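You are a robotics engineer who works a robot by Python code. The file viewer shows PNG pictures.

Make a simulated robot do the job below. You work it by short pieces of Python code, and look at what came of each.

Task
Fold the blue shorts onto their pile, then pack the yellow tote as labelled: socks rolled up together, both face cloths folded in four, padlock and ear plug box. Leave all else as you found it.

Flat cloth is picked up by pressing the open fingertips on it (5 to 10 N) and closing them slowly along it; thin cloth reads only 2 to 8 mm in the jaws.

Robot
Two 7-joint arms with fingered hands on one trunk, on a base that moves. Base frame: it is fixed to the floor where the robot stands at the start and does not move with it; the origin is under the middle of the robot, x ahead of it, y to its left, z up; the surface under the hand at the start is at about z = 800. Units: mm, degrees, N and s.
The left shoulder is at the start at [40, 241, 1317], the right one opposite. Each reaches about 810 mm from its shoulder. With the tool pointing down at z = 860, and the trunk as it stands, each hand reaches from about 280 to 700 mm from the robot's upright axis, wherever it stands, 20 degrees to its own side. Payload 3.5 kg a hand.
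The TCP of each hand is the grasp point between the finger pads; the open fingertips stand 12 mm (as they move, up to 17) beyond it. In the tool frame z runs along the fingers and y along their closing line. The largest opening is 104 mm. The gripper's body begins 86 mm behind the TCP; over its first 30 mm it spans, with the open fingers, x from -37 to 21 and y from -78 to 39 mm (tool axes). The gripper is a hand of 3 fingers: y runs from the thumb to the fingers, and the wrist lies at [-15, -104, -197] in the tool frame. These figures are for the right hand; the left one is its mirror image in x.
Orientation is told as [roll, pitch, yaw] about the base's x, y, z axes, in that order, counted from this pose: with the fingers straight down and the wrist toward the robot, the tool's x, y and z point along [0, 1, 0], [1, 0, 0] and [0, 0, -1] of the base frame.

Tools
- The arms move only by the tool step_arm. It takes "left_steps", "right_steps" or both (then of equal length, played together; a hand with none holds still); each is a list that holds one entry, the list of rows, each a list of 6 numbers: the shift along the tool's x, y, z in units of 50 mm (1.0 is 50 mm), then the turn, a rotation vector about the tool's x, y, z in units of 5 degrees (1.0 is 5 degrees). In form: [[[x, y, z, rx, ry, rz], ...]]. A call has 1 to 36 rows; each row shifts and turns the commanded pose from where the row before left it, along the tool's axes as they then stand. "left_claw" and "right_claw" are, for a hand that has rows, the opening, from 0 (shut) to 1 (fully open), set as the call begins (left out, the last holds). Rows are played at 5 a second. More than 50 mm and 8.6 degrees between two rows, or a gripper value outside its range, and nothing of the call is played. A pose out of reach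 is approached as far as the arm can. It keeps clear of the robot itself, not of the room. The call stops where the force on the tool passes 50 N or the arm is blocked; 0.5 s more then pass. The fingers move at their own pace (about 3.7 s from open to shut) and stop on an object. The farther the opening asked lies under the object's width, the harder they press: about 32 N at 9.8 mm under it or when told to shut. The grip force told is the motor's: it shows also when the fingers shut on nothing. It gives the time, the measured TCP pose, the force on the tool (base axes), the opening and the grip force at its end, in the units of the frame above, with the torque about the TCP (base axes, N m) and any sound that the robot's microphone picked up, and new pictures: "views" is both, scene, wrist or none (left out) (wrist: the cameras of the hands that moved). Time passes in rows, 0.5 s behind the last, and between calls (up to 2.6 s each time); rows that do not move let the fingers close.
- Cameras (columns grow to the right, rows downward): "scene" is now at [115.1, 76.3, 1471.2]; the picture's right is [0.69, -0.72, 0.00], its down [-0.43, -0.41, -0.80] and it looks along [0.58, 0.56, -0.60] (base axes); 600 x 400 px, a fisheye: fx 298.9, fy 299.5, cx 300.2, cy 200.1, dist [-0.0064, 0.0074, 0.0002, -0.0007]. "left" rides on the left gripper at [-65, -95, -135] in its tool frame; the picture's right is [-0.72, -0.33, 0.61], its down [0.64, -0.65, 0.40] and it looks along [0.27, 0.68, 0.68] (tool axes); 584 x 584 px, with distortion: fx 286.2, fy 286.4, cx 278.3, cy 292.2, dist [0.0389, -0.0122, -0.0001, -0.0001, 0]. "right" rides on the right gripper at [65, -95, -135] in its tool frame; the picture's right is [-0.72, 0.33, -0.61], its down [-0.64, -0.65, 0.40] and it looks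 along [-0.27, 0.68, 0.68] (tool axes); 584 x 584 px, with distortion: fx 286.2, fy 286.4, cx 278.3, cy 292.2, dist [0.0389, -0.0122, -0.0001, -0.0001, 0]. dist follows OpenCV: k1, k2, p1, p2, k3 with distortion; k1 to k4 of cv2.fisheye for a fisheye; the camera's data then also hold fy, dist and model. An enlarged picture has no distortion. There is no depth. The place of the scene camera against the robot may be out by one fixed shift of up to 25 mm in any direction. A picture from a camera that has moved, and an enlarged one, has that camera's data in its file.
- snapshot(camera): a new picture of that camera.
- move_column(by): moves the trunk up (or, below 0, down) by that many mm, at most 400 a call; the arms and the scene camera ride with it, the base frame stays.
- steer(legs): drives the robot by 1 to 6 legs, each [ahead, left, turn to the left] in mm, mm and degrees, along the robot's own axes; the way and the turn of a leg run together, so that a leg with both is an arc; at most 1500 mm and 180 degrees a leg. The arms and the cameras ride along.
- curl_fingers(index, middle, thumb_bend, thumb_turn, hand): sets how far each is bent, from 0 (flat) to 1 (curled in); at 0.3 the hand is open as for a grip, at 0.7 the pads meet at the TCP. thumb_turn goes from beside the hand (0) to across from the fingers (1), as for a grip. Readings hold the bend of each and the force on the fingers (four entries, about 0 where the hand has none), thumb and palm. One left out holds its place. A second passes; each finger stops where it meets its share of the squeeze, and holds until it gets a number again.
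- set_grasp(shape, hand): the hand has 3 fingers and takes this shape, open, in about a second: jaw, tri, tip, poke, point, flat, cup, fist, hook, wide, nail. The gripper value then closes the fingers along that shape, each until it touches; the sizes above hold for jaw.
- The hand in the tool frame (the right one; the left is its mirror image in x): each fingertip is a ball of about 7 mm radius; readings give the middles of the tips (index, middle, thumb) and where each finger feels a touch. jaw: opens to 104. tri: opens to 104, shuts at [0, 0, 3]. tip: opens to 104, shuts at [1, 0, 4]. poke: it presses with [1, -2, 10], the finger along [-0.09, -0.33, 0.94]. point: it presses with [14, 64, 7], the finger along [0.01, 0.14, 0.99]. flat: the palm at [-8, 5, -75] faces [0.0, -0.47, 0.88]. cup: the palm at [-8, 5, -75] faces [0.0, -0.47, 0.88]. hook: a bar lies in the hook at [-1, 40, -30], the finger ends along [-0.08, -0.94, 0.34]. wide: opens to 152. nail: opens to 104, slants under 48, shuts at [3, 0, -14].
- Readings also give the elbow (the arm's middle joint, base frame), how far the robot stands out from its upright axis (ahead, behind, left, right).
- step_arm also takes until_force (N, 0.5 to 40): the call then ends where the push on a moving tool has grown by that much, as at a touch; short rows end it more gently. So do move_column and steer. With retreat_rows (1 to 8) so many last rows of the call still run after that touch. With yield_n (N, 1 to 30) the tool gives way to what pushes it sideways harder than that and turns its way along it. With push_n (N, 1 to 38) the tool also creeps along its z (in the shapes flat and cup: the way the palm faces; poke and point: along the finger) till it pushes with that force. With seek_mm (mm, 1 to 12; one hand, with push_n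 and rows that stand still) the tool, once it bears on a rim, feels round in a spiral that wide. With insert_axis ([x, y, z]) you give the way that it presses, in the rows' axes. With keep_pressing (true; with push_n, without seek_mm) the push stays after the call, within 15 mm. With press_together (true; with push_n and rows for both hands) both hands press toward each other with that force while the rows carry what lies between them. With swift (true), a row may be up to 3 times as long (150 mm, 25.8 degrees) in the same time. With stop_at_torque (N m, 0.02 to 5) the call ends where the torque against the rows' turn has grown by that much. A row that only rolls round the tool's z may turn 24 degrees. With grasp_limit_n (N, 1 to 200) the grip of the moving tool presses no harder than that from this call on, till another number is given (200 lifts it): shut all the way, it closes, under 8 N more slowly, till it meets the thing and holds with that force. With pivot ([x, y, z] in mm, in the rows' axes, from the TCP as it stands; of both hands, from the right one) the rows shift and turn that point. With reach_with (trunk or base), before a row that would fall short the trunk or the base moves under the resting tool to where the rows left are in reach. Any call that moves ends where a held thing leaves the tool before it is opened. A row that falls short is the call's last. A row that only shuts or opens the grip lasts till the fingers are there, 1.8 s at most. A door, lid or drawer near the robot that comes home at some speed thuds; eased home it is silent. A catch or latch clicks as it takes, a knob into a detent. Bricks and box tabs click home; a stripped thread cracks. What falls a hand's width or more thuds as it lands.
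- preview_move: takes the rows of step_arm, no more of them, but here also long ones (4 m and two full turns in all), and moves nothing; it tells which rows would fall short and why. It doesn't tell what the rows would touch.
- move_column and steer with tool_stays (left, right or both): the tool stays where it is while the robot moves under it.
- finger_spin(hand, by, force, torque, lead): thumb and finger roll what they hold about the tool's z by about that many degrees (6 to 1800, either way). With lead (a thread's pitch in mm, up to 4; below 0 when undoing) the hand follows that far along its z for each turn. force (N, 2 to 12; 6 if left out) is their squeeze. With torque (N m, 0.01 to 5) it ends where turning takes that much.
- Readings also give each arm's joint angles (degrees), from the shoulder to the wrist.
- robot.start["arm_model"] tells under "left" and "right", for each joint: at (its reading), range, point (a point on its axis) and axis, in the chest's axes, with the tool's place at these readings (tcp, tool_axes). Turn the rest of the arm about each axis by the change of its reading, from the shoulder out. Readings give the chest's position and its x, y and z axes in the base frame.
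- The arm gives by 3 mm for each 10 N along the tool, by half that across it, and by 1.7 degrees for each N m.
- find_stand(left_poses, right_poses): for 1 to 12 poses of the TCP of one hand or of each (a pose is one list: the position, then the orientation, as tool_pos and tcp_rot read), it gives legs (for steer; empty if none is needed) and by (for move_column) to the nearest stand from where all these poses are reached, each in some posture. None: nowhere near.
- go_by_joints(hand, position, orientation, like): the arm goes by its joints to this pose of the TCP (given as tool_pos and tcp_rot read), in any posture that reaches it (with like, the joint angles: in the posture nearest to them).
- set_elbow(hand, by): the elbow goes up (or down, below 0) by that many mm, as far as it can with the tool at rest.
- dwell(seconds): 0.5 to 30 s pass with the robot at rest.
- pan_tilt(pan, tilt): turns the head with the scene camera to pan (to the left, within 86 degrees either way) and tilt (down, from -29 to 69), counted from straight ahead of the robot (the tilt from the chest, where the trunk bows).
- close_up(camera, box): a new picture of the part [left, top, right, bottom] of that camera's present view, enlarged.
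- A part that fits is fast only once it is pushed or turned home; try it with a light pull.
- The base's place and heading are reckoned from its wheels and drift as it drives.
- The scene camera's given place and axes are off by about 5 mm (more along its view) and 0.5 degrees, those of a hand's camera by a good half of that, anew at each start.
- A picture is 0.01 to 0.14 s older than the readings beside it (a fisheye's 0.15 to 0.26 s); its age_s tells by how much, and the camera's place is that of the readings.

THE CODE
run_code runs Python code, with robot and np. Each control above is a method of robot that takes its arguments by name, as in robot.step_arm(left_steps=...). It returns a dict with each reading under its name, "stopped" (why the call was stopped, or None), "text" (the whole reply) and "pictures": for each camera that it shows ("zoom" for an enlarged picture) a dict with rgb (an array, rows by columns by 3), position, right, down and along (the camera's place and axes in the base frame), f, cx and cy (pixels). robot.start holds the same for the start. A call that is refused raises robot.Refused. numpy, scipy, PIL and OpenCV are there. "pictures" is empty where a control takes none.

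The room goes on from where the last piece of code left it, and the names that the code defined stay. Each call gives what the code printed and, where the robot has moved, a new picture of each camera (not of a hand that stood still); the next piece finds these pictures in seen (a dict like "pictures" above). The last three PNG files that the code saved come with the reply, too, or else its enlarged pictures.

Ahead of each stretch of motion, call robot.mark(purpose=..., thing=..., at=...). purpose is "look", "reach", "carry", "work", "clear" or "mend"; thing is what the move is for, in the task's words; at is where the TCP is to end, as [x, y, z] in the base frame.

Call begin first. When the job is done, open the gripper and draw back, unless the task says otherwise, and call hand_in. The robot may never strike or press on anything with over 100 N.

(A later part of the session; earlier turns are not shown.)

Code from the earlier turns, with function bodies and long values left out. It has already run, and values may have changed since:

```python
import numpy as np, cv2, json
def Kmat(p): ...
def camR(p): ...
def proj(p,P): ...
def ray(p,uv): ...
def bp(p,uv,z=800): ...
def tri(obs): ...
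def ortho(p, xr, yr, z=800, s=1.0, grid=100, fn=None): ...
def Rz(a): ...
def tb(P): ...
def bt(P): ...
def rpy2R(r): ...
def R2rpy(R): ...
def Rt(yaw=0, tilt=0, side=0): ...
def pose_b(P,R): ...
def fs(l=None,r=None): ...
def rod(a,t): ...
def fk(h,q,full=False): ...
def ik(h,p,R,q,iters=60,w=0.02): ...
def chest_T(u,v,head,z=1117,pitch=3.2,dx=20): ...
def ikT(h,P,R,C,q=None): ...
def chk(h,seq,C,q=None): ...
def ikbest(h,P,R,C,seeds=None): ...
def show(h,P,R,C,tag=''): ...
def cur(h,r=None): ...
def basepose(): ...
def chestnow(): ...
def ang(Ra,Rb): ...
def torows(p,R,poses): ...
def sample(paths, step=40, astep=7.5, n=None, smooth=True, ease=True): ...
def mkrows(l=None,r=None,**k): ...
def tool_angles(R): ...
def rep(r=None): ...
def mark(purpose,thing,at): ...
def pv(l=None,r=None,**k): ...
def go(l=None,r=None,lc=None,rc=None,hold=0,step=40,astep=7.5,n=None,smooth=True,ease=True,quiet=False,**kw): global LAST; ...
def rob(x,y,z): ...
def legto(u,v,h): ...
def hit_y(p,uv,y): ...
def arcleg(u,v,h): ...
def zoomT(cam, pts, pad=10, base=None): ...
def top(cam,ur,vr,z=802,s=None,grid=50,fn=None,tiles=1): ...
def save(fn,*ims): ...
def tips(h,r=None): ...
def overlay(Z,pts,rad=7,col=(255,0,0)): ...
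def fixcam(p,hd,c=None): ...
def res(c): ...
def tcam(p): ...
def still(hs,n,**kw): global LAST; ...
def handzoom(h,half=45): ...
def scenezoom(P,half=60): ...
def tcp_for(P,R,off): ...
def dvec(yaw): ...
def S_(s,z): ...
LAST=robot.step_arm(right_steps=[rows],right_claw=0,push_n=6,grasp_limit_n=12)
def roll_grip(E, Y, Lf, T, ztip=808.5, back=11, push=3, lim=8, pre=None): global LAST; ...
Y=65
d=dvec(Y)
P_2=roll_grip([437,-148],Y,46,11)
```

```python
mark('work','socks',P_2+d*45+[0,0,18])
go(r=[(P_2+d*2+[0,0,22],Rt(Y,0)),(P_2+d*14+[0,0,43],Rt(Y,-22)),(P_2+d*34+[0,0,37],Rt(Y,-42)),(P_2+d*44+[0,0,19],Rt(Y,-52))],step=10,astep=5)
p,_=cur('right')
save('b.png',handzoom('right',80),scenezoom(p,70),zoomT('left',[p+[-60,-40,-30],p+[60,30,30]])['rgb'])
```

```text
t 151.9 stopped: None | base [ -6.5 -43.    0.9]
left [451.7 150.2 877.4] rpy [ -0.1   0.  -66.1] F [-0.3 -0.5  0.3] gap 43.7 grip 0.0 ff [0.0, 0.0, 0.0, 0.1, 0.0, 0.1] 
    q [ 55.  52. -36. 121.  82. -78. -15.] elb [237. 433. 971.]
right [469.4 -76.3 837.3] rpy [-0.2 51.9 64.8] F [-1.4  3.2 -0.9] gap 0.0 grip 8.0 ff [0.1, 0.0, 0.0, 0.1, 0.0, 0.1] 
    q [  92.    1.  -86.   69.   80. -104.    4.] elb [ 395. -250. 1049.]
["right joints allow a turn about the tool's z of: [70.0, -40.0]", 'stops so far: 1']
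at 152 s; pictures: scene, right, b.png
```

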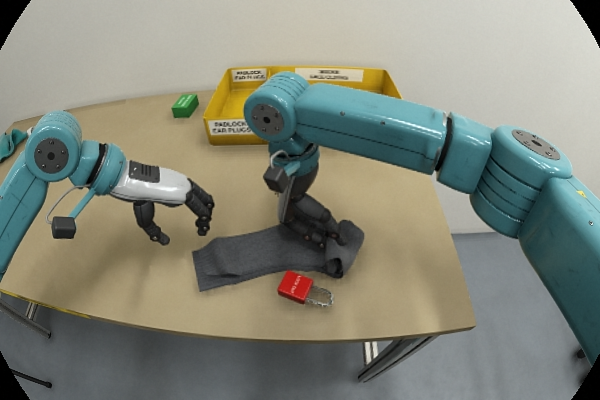

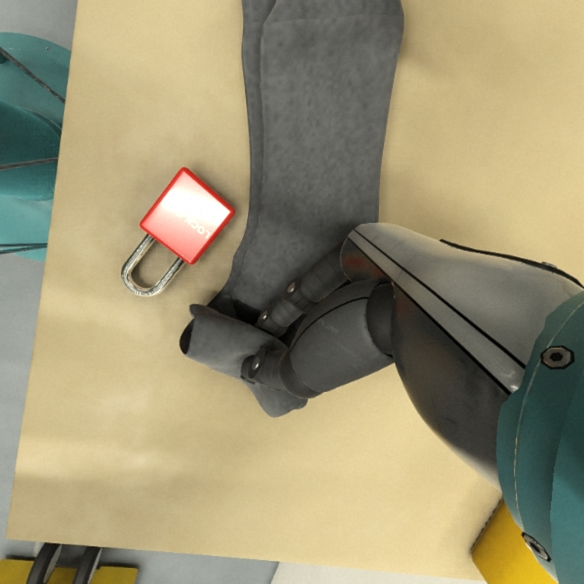

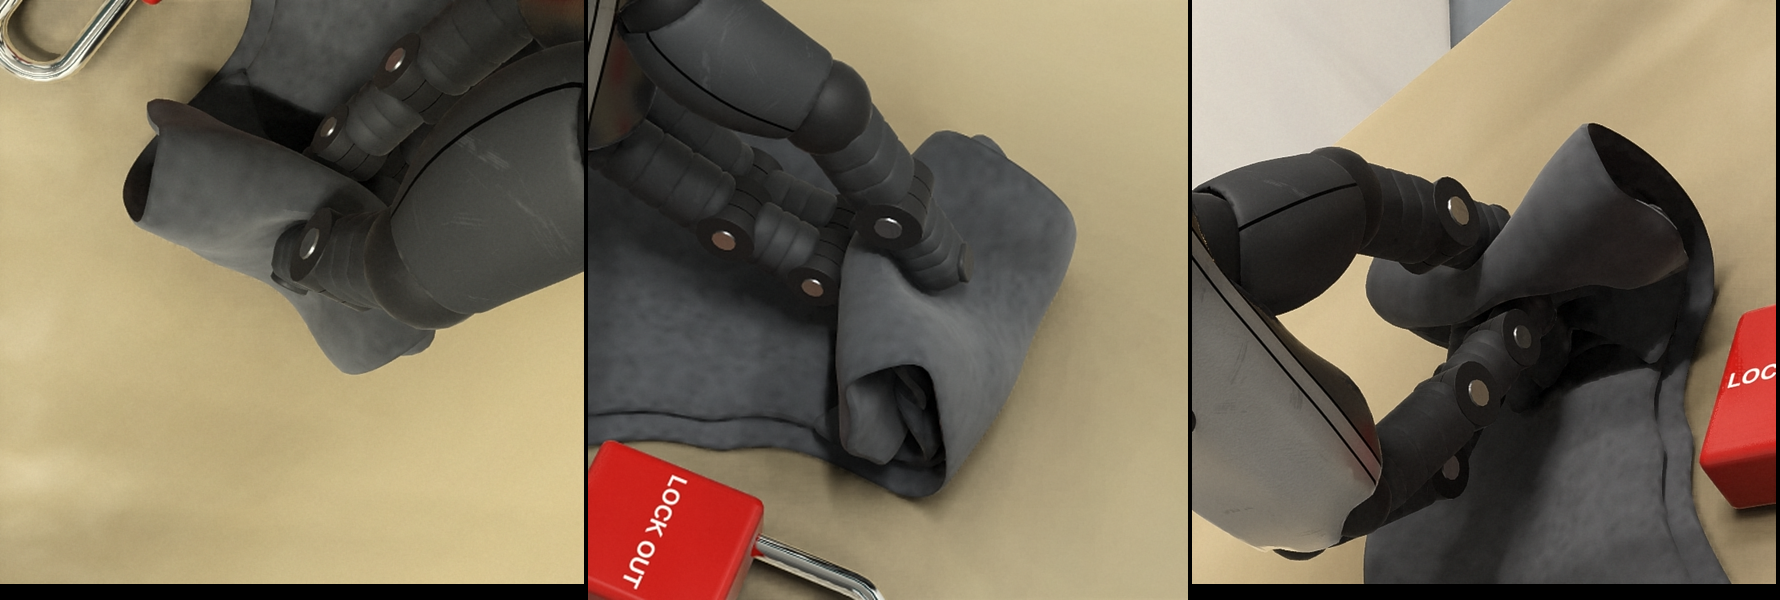

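```python
def roll_release(Y,back_to,yaw2=None,adv=6,gap=20):
    p,R=cur('right'); d=dvec(Y)
    go(r=[(p+d*adv+[0,0,-2],None)],n=2,quiet=True)
    p,R=cur('right')
    go(r=[(p+d*5,None)],n=4,ease=False,rc=gap/104,quiet=True)
    p,R=cur('right')
    mark('clear','socks',back_to)
    W=[(p+d*22+[0,0,5],None),(p+d*34+[0,0,30],Rt(Y,-35)),(p+d*15+[0,0,58],Rt(yaw2 or Y,-10)),(np.array(back_to,float),Rt(yaw2 or Y,15))]
    pv(r=W); go(r=W,step=18,rc=0.5 if False else gap/104)
    save('a.png',top('scene',(340,620),(-220,200),s=2.6,z=812,tiles=2))
    c=p-d*15-[0,0,15]
    save('b.png',zoomT('right',[c+[-55,-40,-20],c+[55,40,25]])['rgb'],scenezoom(c,70),zoomT('left',[c+[-60,-40,-20],c+[60,30,25]])['rgb'])
roll_release(65,[450,-110,900],75)
```

```text
12 rows: every row is in reach
right fingertips at the last pose, as now bent (base frame): [[449.0, 90.0, 900.0], [466.0, 92.0, 900.0], [459.0, 57.0, 892.0]]
t 157.0 stopped: None | base [ -6.5 -43.    1. ]
left [451.8 150.7 877.1] rpy [ -0.2   0.  -66.1] F [ 0.  -0.8  0.4] gap 43.7 grip 0.1 ff [0.0, 0.0, 0.0, 0.1, 0.0, 0.0] 
    q [ 55.  52. -36. 121.  82. -78. -15.] elb [237. 433. 970.]
right [ 450.  -109.3  900.1] rpy [  0.1 -14.9  75. ] F [ 0.9 -0.1  0.5] gap 20.5 grip 0.0 ff [0.0, 0.1, 0.0, 0.1, 0.0, 0.1] 
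    q [ 74.  52. -64. 123.  86. -50. -12.] elb [ 288. -499. 1015.]
["right joints allow a turn about the tool's z of: [150.0, -180.0]", 'stops so far: 1']
at 157 s; pictures: scene, right, a.png, b.png
```

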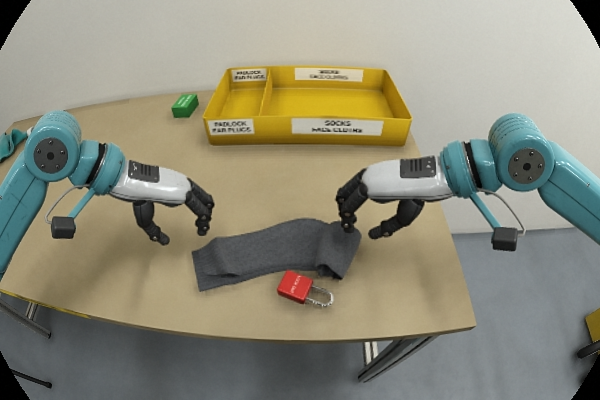

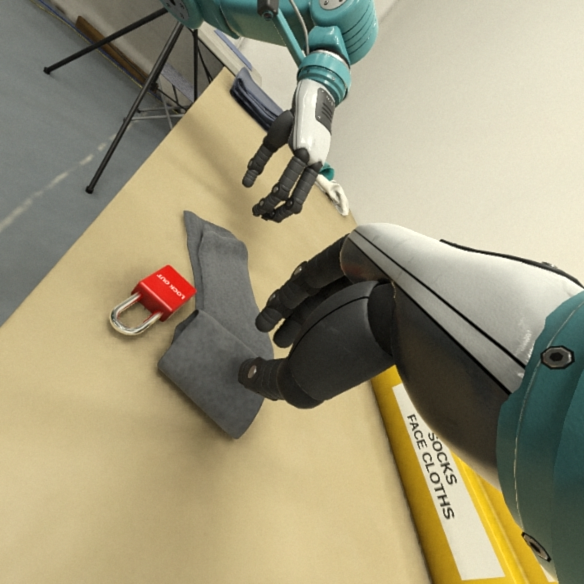

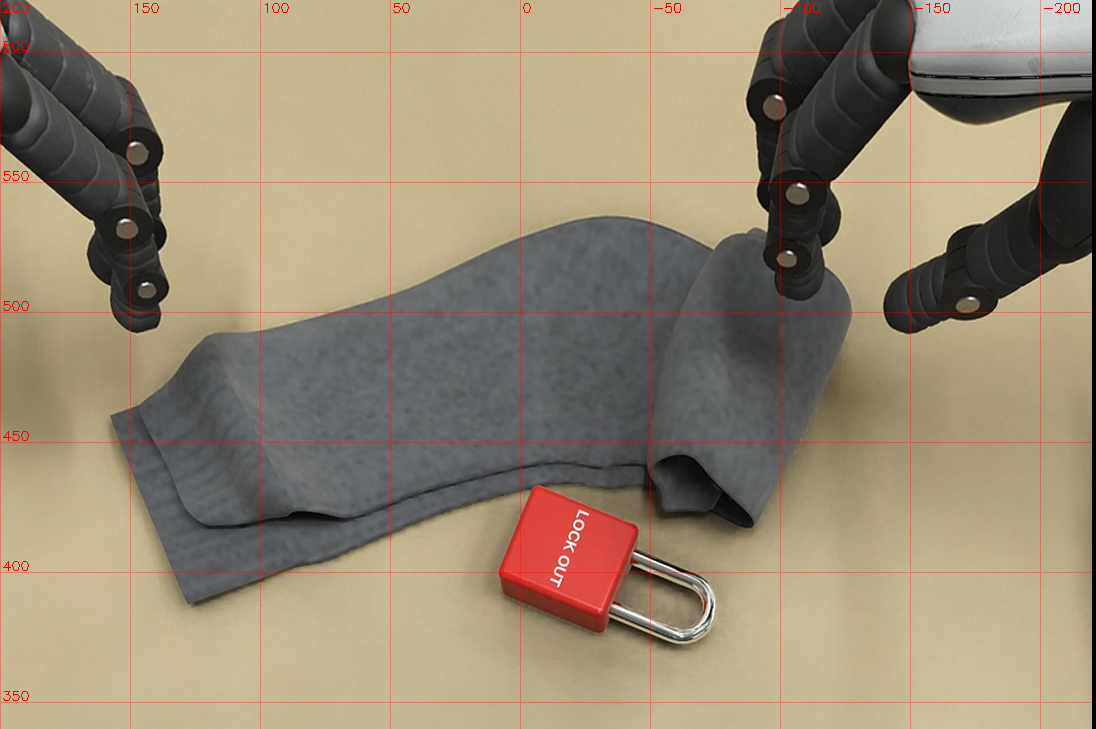

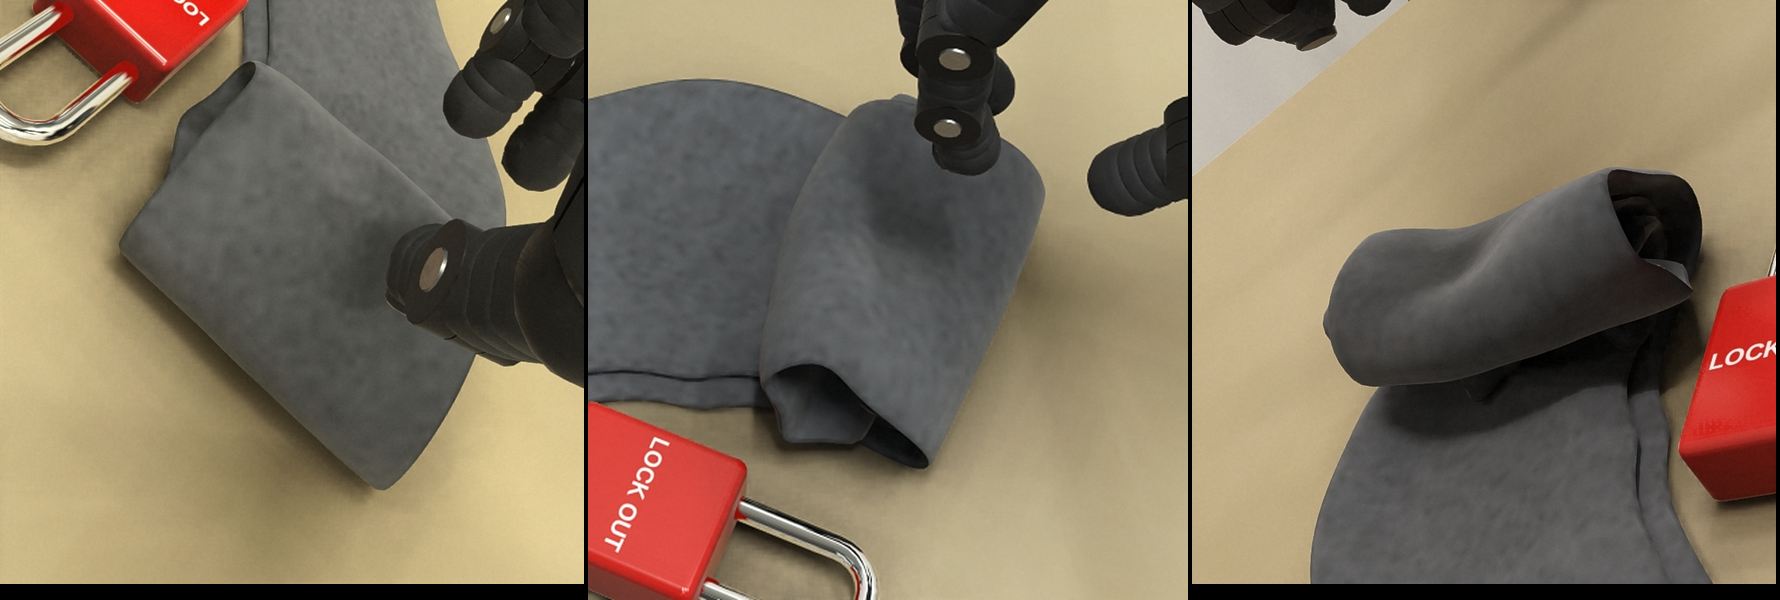

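```python
Y=66; d=dvec(Y)
P_3=roll_grip([459,-108],Y,40,22,back=12,push=2)
```

```text
3 rows: every row is in reach
right fingertips at the last pose, as now bent (base frame): [[459.0, 108.0, 828.0], [476.0, 108.0, 828.0], [465.0, 75.0, 816.0]]
t 161.7 stopped: None | base [ -6.5 -43.    0.9]
left [451.7 150.4 877.3] rpy [ -0.2   0.  -66.1] F [-0.4 -0.4  0.3] gap 43.7 grip 0.1 ff [0.1, 0.0, 0.1, 0.0, 0.1, 0.1] 
    q [ 55.  52. -36. 121.  82. -78. -15.] elb [237. 433. 970.]
right [470.2 -81.8 828.4] rpy [  0.2 -21.9  66. ] F [ 0.2 -0.4  2.8] gap 0.4 grip 8.2 ff [0.1, 0.0, 0.0, 0.0, 0.1, 0.1] 
    q [ 61.  48. -66. 119.  64. -36.  -2.] elb [ 273. -485.  963.]
["right joints allow a turn about the tool's z of: [100.0, -190.0]", 'stops so far: 1']
at 162 s; pictures: scene, right, a.png, b.png
```

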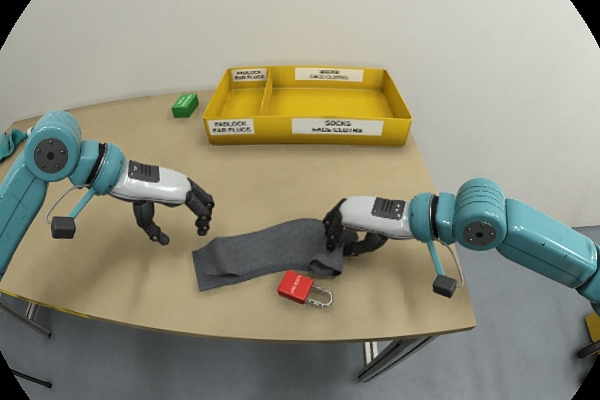

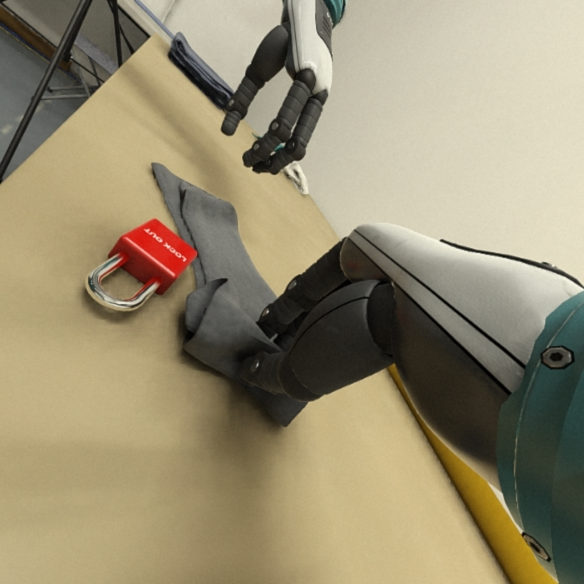

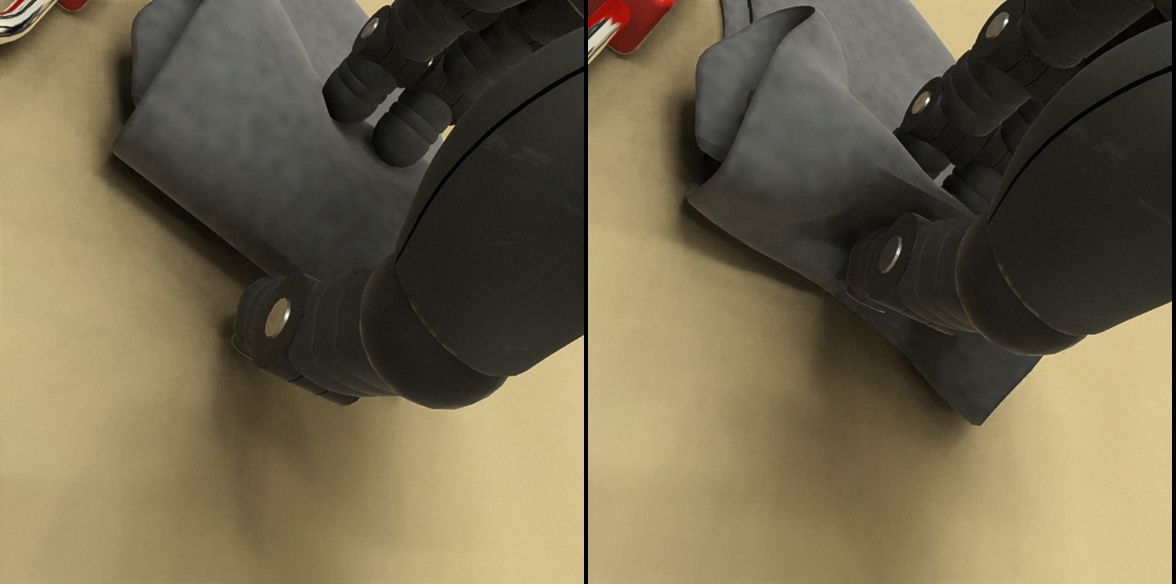

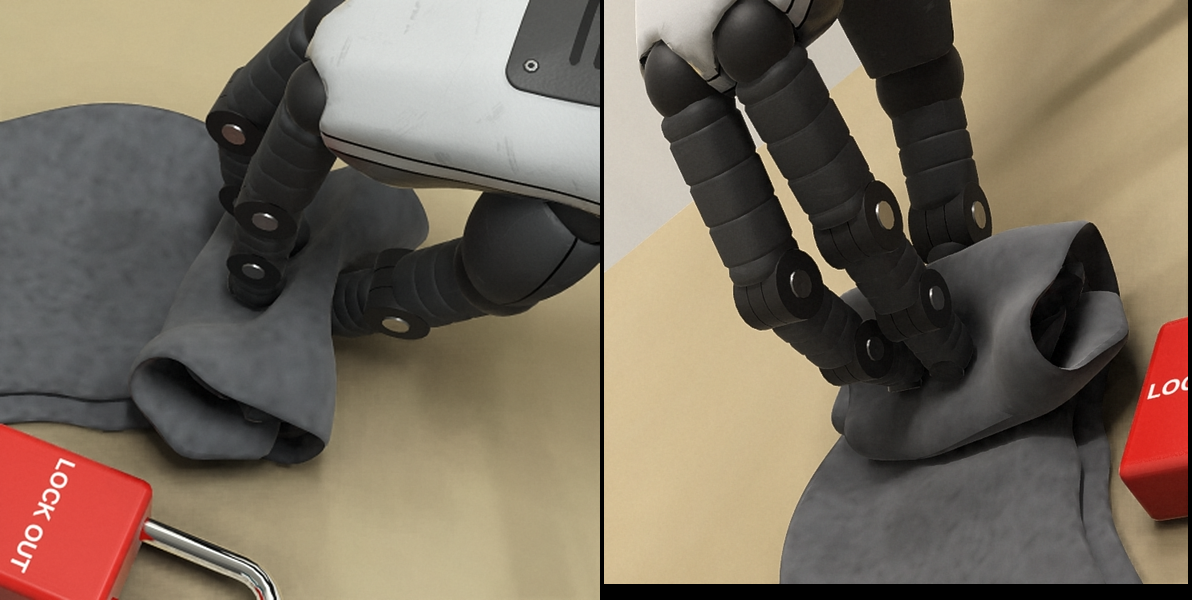

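```python
d=dvec(74)
W=[(P_3+d*5+[0,0,14],Rt(68,6)),(P_3+d*22+[0,0,26],Rt(74,-18)),(P_3+d*44+[0,0,20],Rt(81,-40)),(P_3+d*57+[0,0,6],Rt(85,-52))]
o=pv(r=W)
if 'short' not in o['text']:
    mark('work','socks',W[-1][0])
    go(r=W,step=10,astep=5)
    p,_=cur('right')
    save('b.png',handzoom('right',80),scenezoom(p,70),zoomT('left',[p+[-60,-40,-30],p+[60,30,30]])['rgb'])
```

```text
12 rows: every row is in reach
right fingertips at the last pose, as now bent (base frame): [[453.0, 161.0, 826.0], [469.0, 166.0, 827.0], [462.0, 151.0, 844.0]]
t 165.9 stopped: None | base [ -6.5 -43.    0.9]
left [451.7 150.5 877.3] rpy [ -0.2   0.  -66.1] F [-0.1 -0.3  0.3] gap 43.7 grip 0.0 ff [0.0, 0.0, 0.0, 0.1, 0.1, 0.0] 
    q [ 55.  52. -36. 121.  82. -78. -15.] elb [237. 433. 970.]
right [485.8 -26.4 834.2] rpy [-0.8 52.1 84.2] F [-1.9  2.7 -0.3] gap 0.0 grip 8.1 ff [0.0, 0.1, 0.0, 0.1, 0.0, 0.0] 
    q [  94.  -11.  -89.   57.   77. -102.  -16.] elb [ 383. -187. 1056.]
["right joints allow a turn about the tool's z of: [70.0, -20.0]", 'stops so far: 1']
at 166 s; pictures: scene, right, b.png
```

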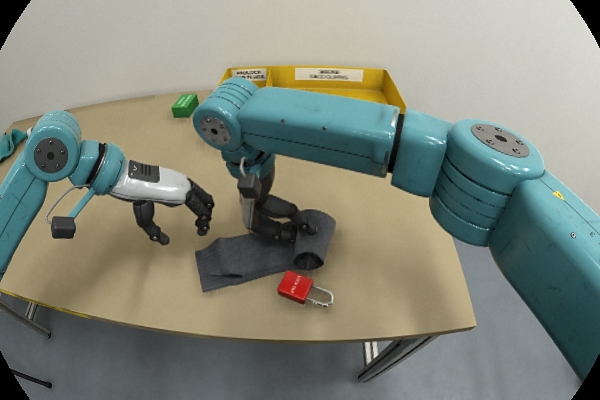

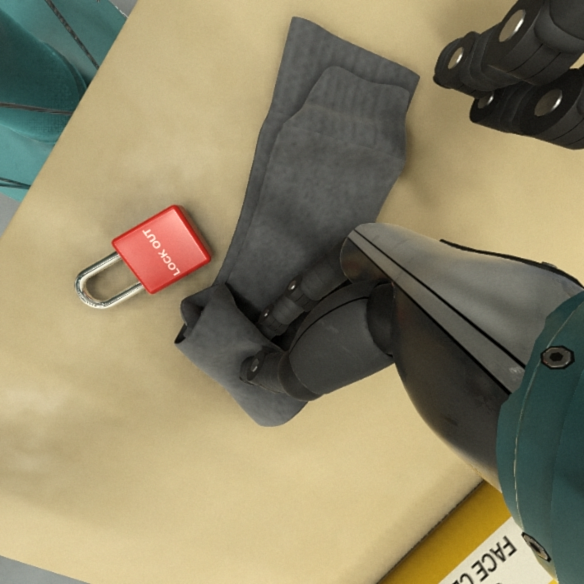

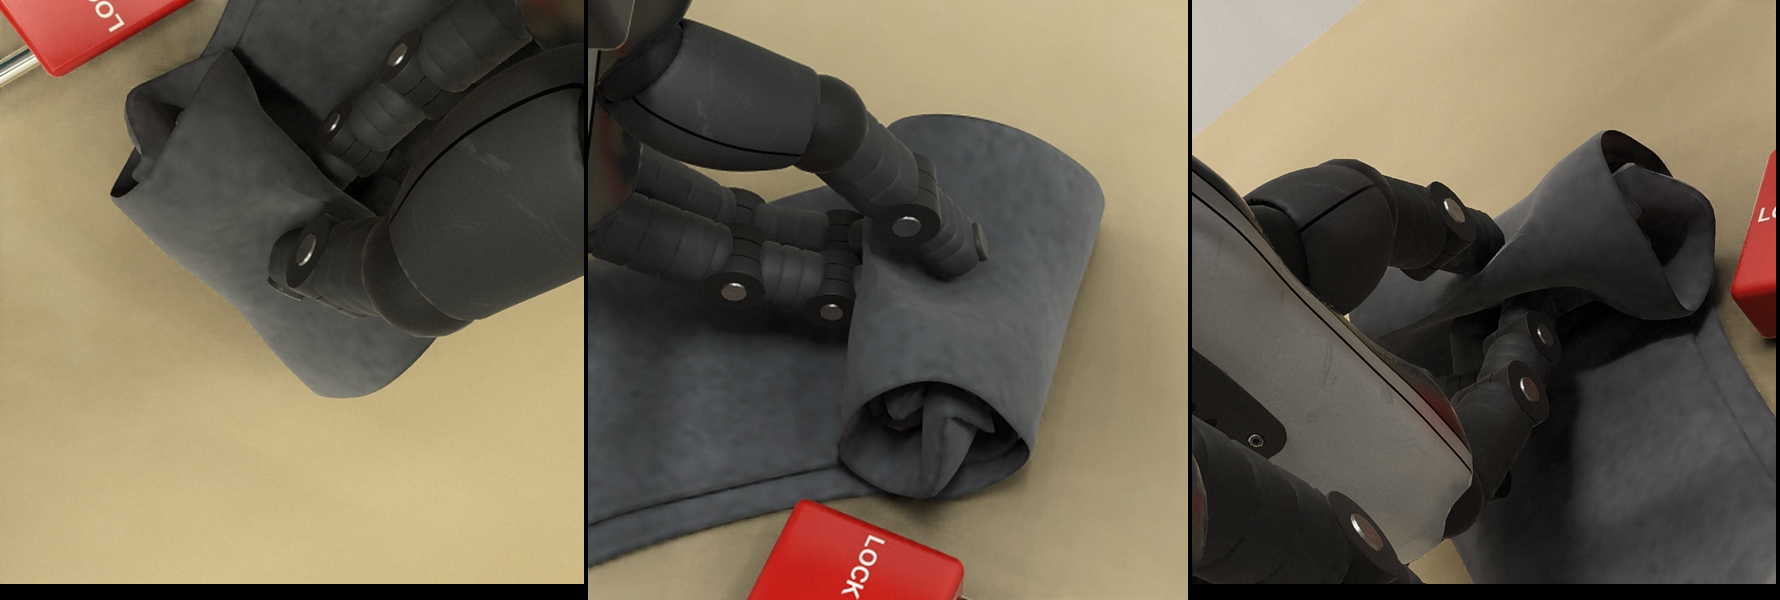

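```python
roll_release(85,[480,-70,900],92,adv=5)
if not LAST['stopped']:
    u,v,h=basepose()
    mark('reach','socks',[480,-70,900])
    LAST=robot.steer(legs=[arcleg(u+5,v+165,h+2)],tool_stays='right'); rep()
    save('c.png',top('scene',(340,620),(-150,200),s=3,z=815,tiles=2))
```

```text
12 rows: every row is in reach
right fingertips at the last pose, as now bent (base frame): [[456.0, 135.0, 900.0], [472.0, 142.0, 901.0], [476.0, 107.0, 892.0]]
t 170.9 stopped: None | base [ -6.5 -43.    1. ]
left [451.7 150.7 877.2] rpy [ -0.2   0.  -66.1] F [-0.3 -0.5  0.4] gap 43.7 grip 0.1 ff [0.1, 0.0, 0.0, 0.1, 0.0, 0.0] 
    q [ 55.  52. -36. 121.  82. -78. -15.] elb [237. 433. 970.]
right [479.1 -69.3 899.7] rpy [ -0.1 -15.1  92.2] F [1.6 0.1 0.7] gap 19.4 grip 0.0 ff [0.0, 0.0, 0.1, 0.0, 0.1, 0.1] 
    q [ 74.  36. -59. 103. 100. -63. -37.] elb [ 334. -436.  992.]
["right joints allow a turn about the tool's z of: [180.0, -150.0]", 'stops so far: 1']
t 174.9 stopped: None | base [  0.1 126.9   3. ]
left [447.7 332.5 877.2] rpy [ -0.2  -0.  -63.8] F [-0.2 -0.4 -0.3] gap 43.7 grip 0.1 ff [0.0, 0.1, 0.0, 0.1, 0.1, 0.1] 
    q [ 55.  52. -36. 121.  82. -78. -15.] elb [222. 606. 970.]
right [479.2 -68.  900.1] rpy [ -0.3 -14.8  92.4] F [1.7 0.6 0.6] gap 19.4 grip 0.0 ff [0.0, 0.0, 0.1, 0.1, 0.1, 0.1] 
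    q [ 63.  62. -46. 104. 118. -72. -58.] elb [ 262. -359. 1014.]
['stops so far: 1']
at 175 s; pictures: scene, right, left, a.png, b.png, c.png
```

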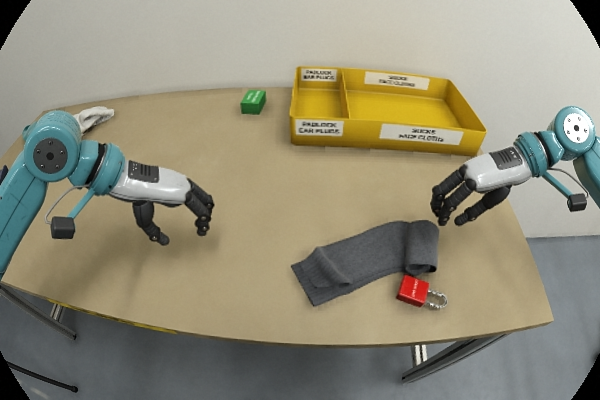

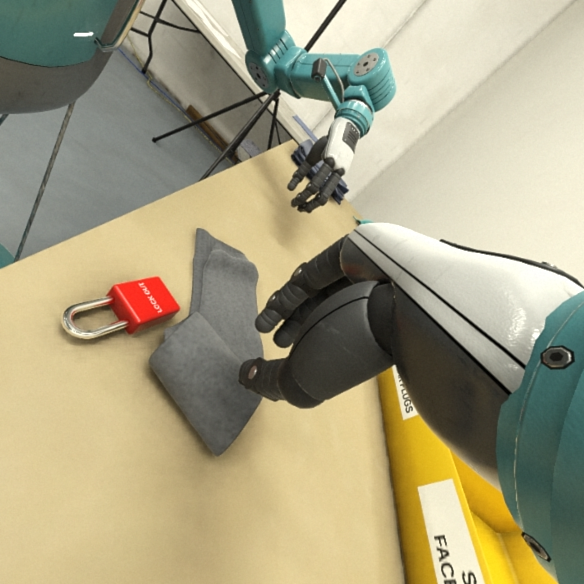

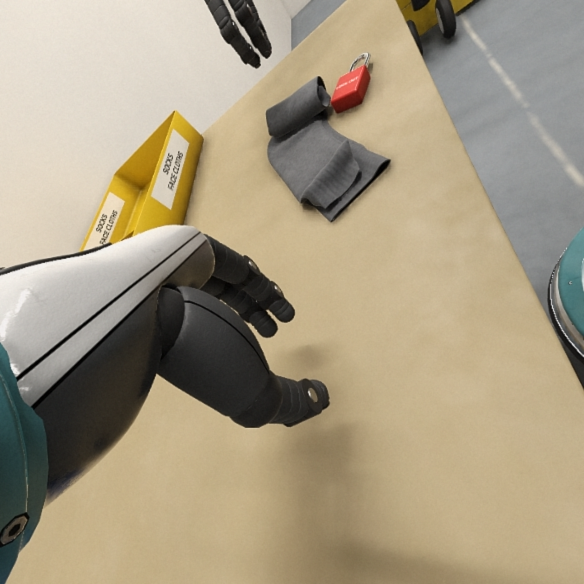

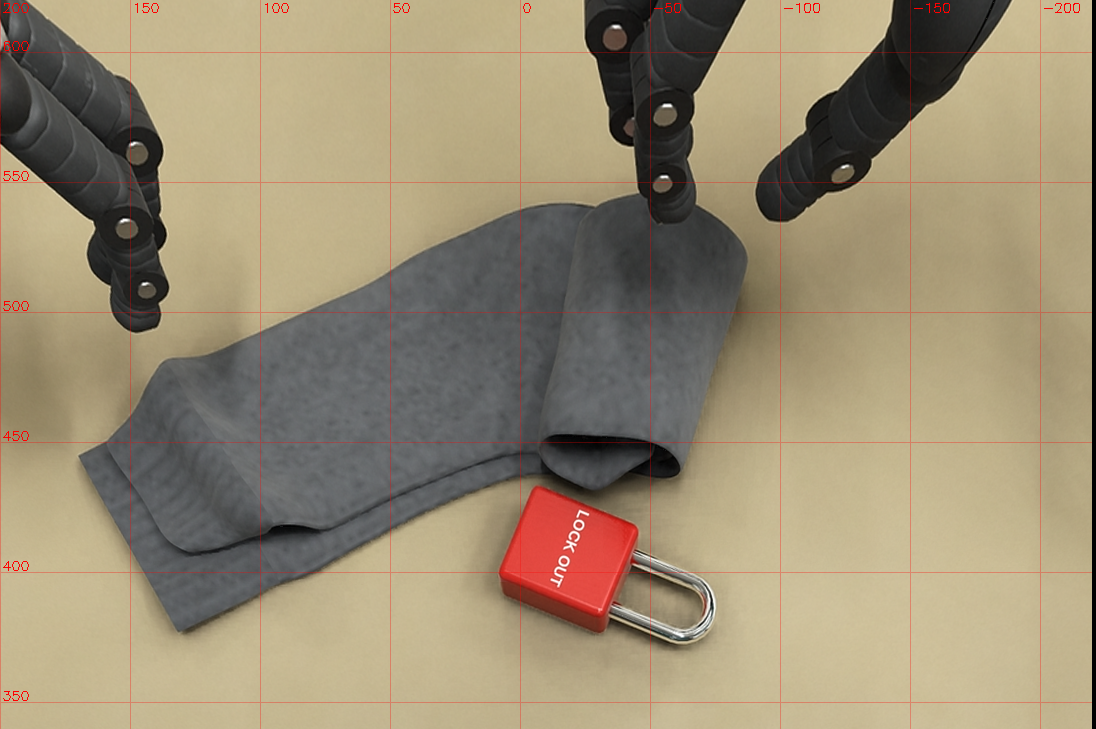

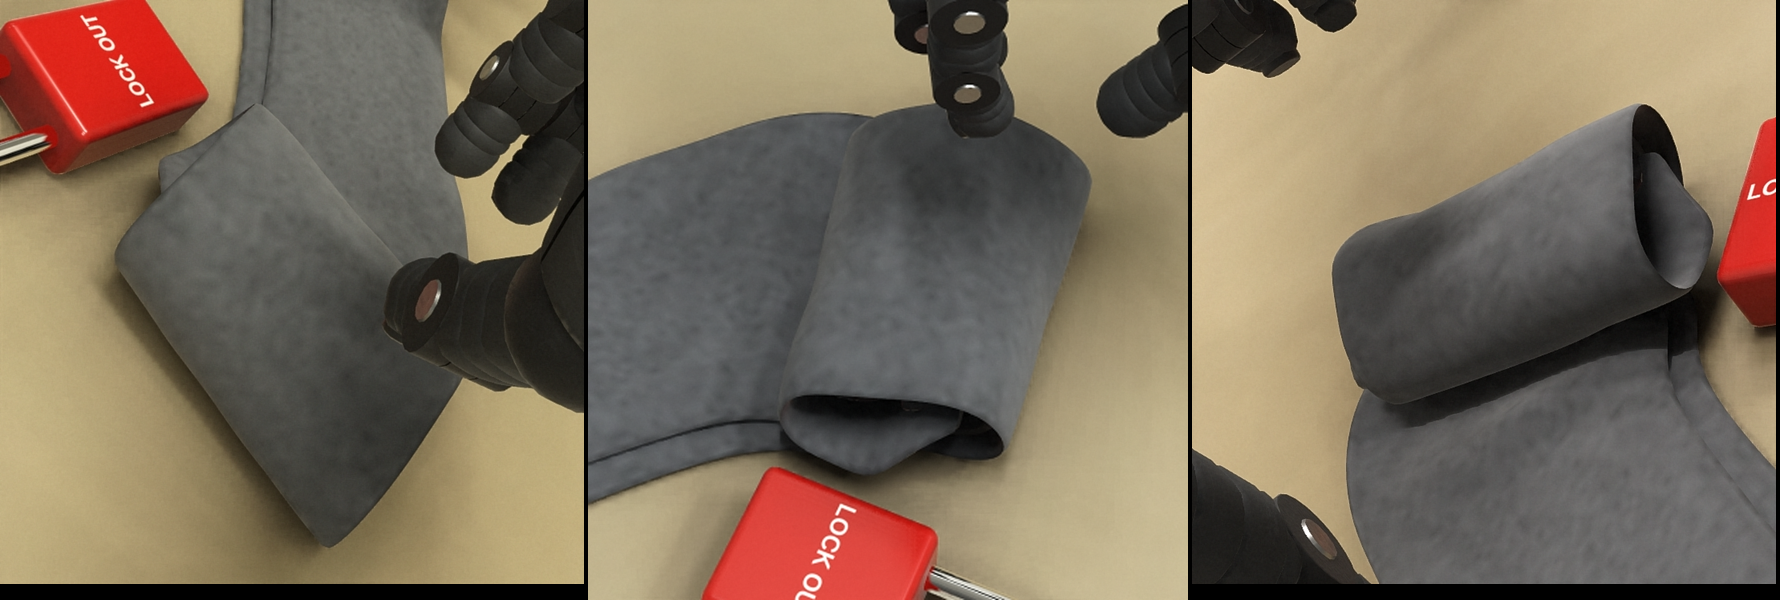

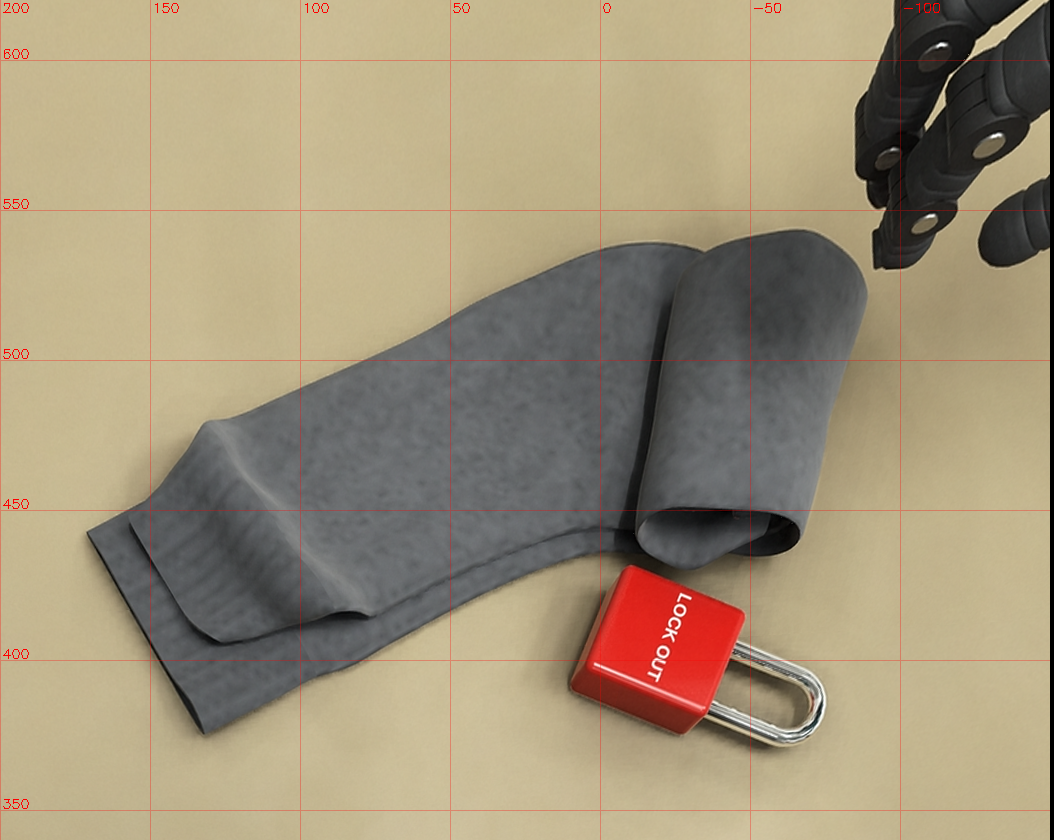

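```python
def scoop(E,Y,w,T0=29,T1=38,zc=819,pre=None):
    d=dvec(Y); R=Rt(Y,T0); L=(0.75*w+12)/np.cos(np.radians(T0)); gap=L-14
    G=np.array([E[0],E[1],809.5])-d*12+R[:,1]*L/2-R[:,2]*3
    C=np.array([E[0],E[1],zc])+d*(w/2-2)
    W=(pre or [])+[(G+[0,0,26]-d*6,R),(G,R)]
    o=pv(r=W+[(C,Rt(Y,T1))])
    if 'short' in o['text']: return None
    mark('reach','socks',G)
    go(r=W,rc=gap/104,step=18,quiet=True)
    mark('work','socks',C)
    a=handzoom('right',70)
    go(r=[(C,Rt(Y,T1))],rc=0,n=int(np.ceil((gap-10)/5.6)),ease=False,hold=2,grasp_limit_n=8)
    p,_=cur('right')
    save('a.png',a,handzoom('right',70),scenezoom(p,70))
    return p
P_4=scoop([483,-77],80,57)
if P_4 is not None:
    W=[(P_4+[1,5,16],Rt(86,18)),(P_4+[0,22,36],Rt(100,-12)),(P_4+[-4,48,36],Rt(114,-42)),(P_4+[-10,66,19],Rt(122,-58))]
    o=pv(r=W)
```

```text
6 rows: every row is in reach
right fingertips at the last pose, as now bent (base frame): [[460.0, 156.0, 826.0], [476.0, 160.0, 826.0], [472.0, 130.0, 805.0]]
t 178.3 stopped: None | base [  0.1 126.9   3. ]
left [447.3 332.  877.4] rpy [ -0.1   0.  -63.8] F [ 0.3 -0.3 -0.1] gap 43.7 grip 0.1 ff [0.1, 0.1, 0.0, 0.0, 0.1, 0.1] 
    q [ 55.  52. -36. 121.  82. -78. -15.] elb [222. 606. 970.]
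right [487.8 -51.8 820.8] rpy [ -0.1 -38.   80. ] F [ 0.7 -2.8 10. ] gap 6.3 grip 8.0 ff [0.0, 0.1, 0.0, 0.1, 5.5, 0.1] 
    q [ 35.  59. -35.  97. 136. -53. -86.] elb [ 210. -357.  953.]
['left_mean force: [0.2, -0.5, -0.05]', 'right_mean force: [1.81, -2.09, 10.62]', 'right_touch: [-, -, [4.1, -16.5, 11.9]]', "right joints allow a turn about the tool's z of: [40.0, -130.0]", 'stops so far: 1']
17 rows: every row is in reach
right fingertips at the last pose, as now bent (base frame): [[430.0, 195.0, 826.0], [440.0, 209.0, 826.0], [442.0, 194.0, 847.0]]
at 179 s; pictures: scene, right, a.png
```

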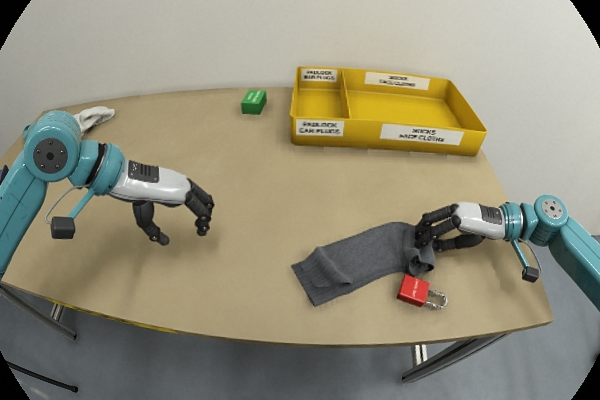

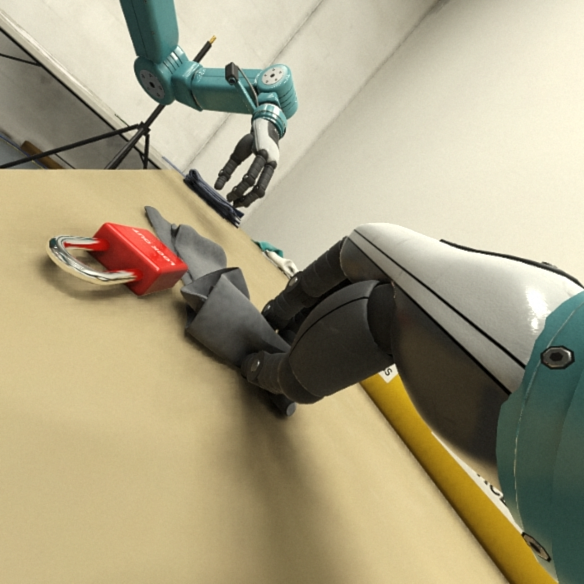

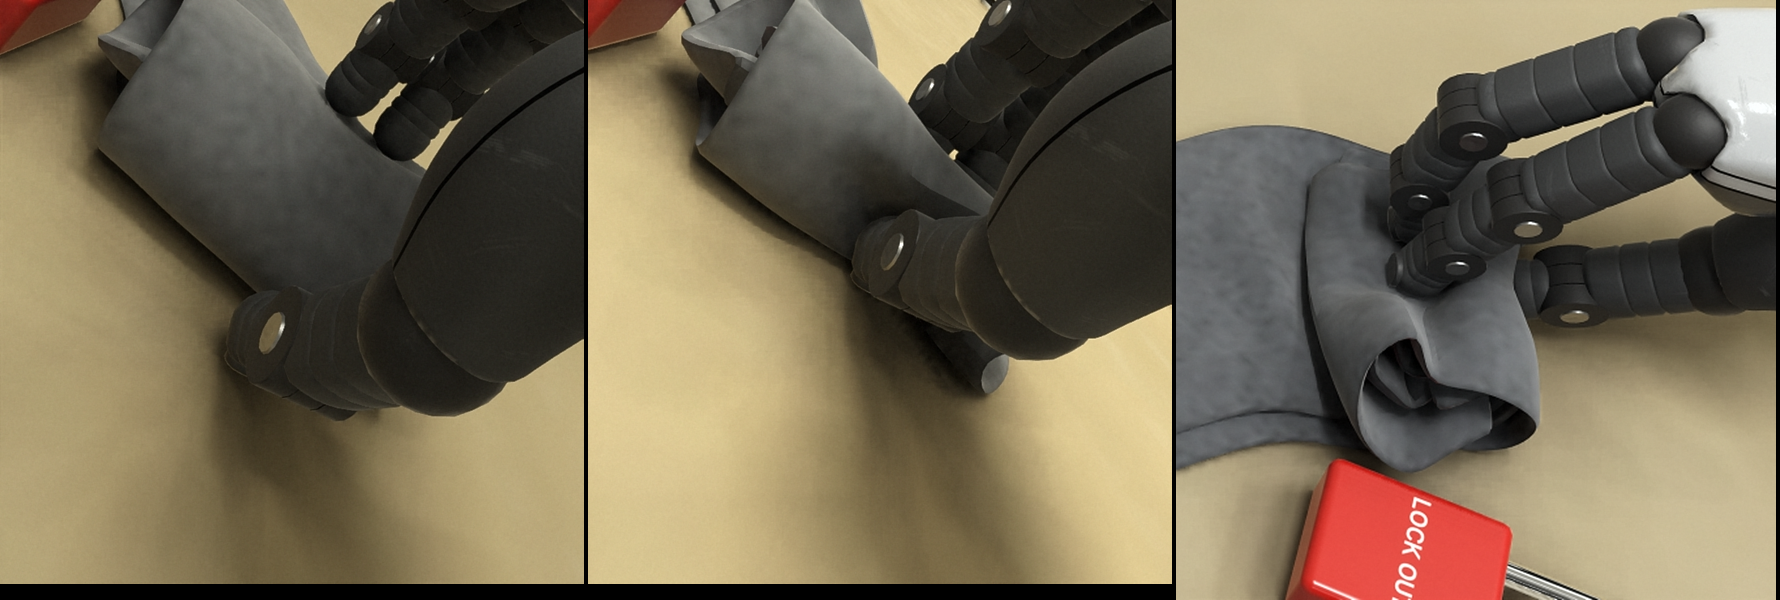

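```python
W=[(P_4+[1,4,18],Rt(86,18)),(P_4+[0,20,40],Rt(100,-12)),(P_4+[-5,48,41],Rt(114,-42)),(P_4+[-13,70,21],Rt(122,-58))]
mark('work','socks',W[-1][0])
go(r=W,step=10,astep=5.5)
p,_=cur('right')
save('b.png',handzoom('right',90),scenezoom(p,80),zoomT('left',[p+[-60,-40,-30],p+[60,30,30]])['rgb'])
```

```text
t 184.1 stopped: None | base [  0.1 126.9   3. ]
left [447.6 332.4 877.6] rpy [ -0.1   0.  -63.8] F [-0.2 -0.4 -0.4] gap 43.7 grip 0.0 ff [0.1, 0.0, 0.0, 0.0, 0.0, 0.0] 
    q [ 55.  52. -36. 121.  82. -78. -15.] elb [222. 606. 971.]
right [474.3  19.7 839.4] rpy [ -0.3  58.2 122.1] F [-2.9  1.   0.5] gap 3.0 grip 8.7 ff [0.1, 0.0, 0.0, 0.0, 0.0, 0.0] 
    q [  98.   16.  -98.  105.   73. -100.  -30.] elb [ 411. -153. 1075.]
["right joints allow a turn about the tool's z of: [130.0, -100.0]", 'stops so far: 1']
at 185 s; pictures: scene, right, b.png
```

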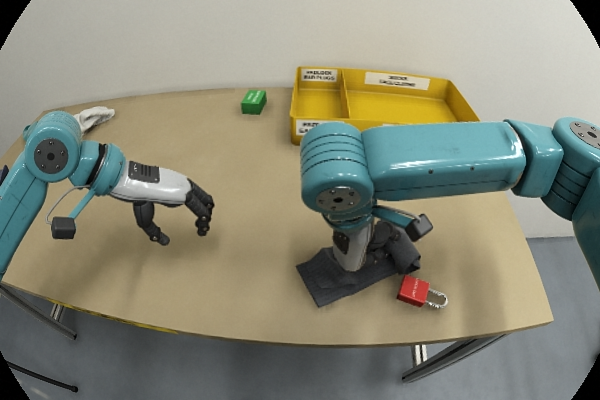

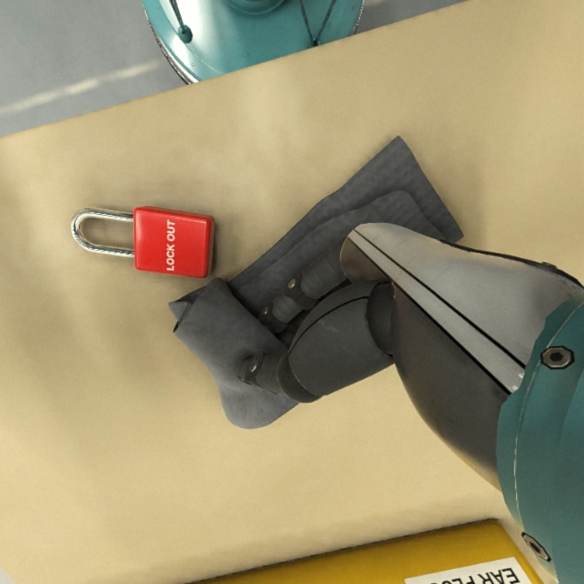

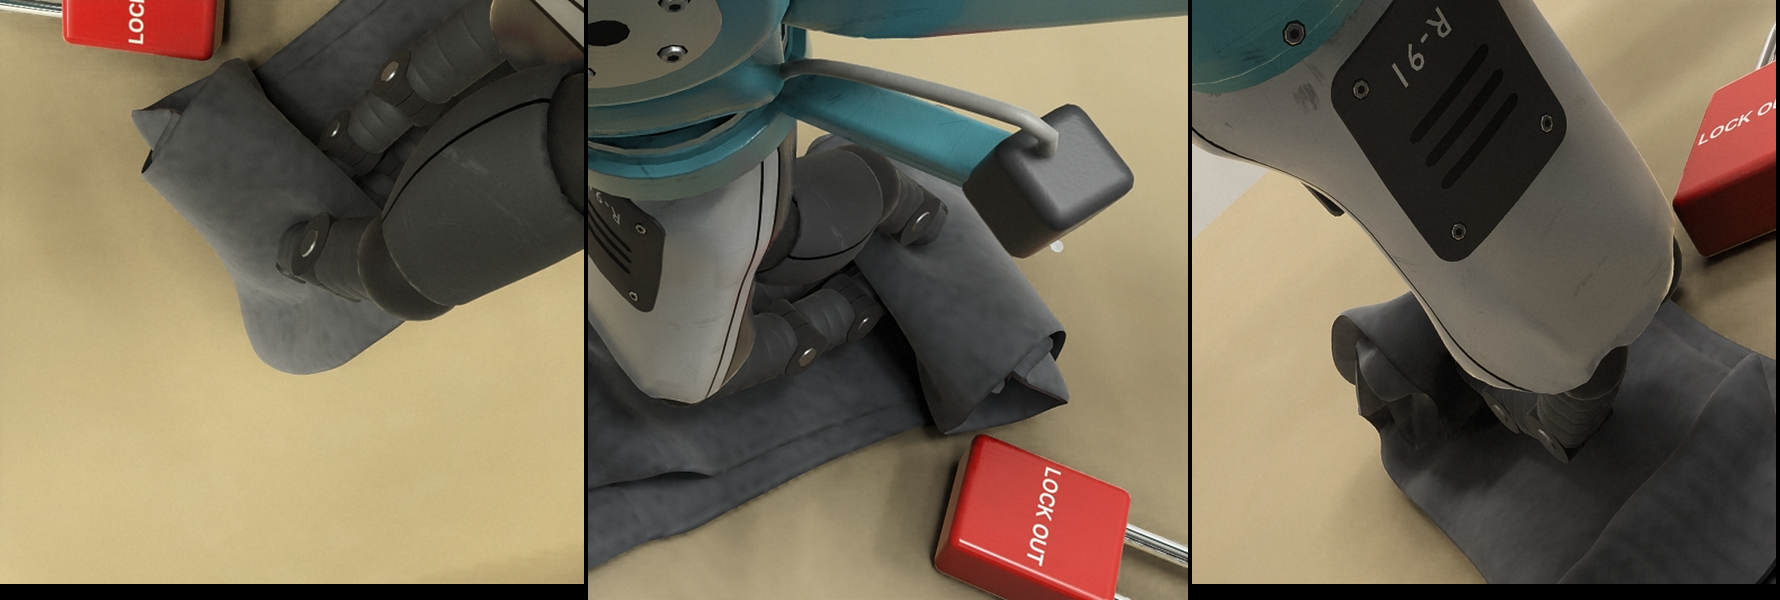

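```python
def roll_off(Y,back_to,yaw2=None,adv=10,zt=846,push=38):
    p,R=cur('right'); d=dvec(Y)
    go(r=[(p+d*adv+[0,0,-2],None)],n=2,quiet=True)
    th=tips('right')[2]
    def at(thumb,T,g): 
        Q=Rt(Y,T); return (thumb+Q[:,1]*(g/2+7)-Q[:,2]*3,Q)
    th1=np.array([th[0],th[1],zt+2])
    go(r=[at(th1+d*3,-38,30)],n=5,ease=False,rc=30/104,quiet=True)
    mark('clear','socks',back_to)
    W=[at(th1+d*(push*0.55)+[0,0,-2],-28,30),at(th1+d*push+[0,0,-5],-22,30),at(th1+d*(push+8)+[0,0,22],-12,30),at(th1+d*(push-10)+[0,0,50],2,30),(np.array(back_to,float),Rt(yaw2 or Y,20))]
    pv(r=W); go(r=W,step=15)
    c=th1+d*15; c[2]=820
    save('a.png',top('scene',(340,600),(-100,220),s=3,z=818,tiles=2))
    save('b.png',zoomT('right',[c+[-55,-40,-20],c+[55,40,25]])['rgb'],scenezoom(c,70),zoomT('left',[c+[-60,-40,-20],c+[60,30,25]])['rgb'])
roll_off(120,[478,10,900],115)
```

```text
9 rows: every row is in reach
right fingertips at the last pose, as now bent (base frame): [[416.0, 204.0, 904.0], [428.0, 217.0, 904.0], [452.0, 180.0, 890.0]]
t 189.9 stopped: None | base [  0.1 126.9   3. ]
left [447.7 332.2 877.2] rpy [ -0.2  -0.  -63.8] F [ 0.2 -0.4  0. ] gap 43.7 grip 0.1 ff [0.0, 0.0, 0.0, 0.0, 0.0, 0.0] 
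    q [ 55.  52. -36. 121.  82. -78. -15.] elb [222. 606. 970.]
right [477.4   9.1 900.7] rpy [ -0.3 -20.1 114.9] F [0.8 0.5 0.8] gap 28.9 grip 0.1 ff [0.0, 0.0, 0.1, 0.0, 0.0, 0.0] 
    q [ 76.  45. -59.  90. 126. -82. -73.] elb [ 335. -296. 1010.]
["right joints allow a turn about the tool's z of: [220.0, -120.0]", 'stops so far: 1']
at 190 s; pictures: scene, right, a.png, b.png
```

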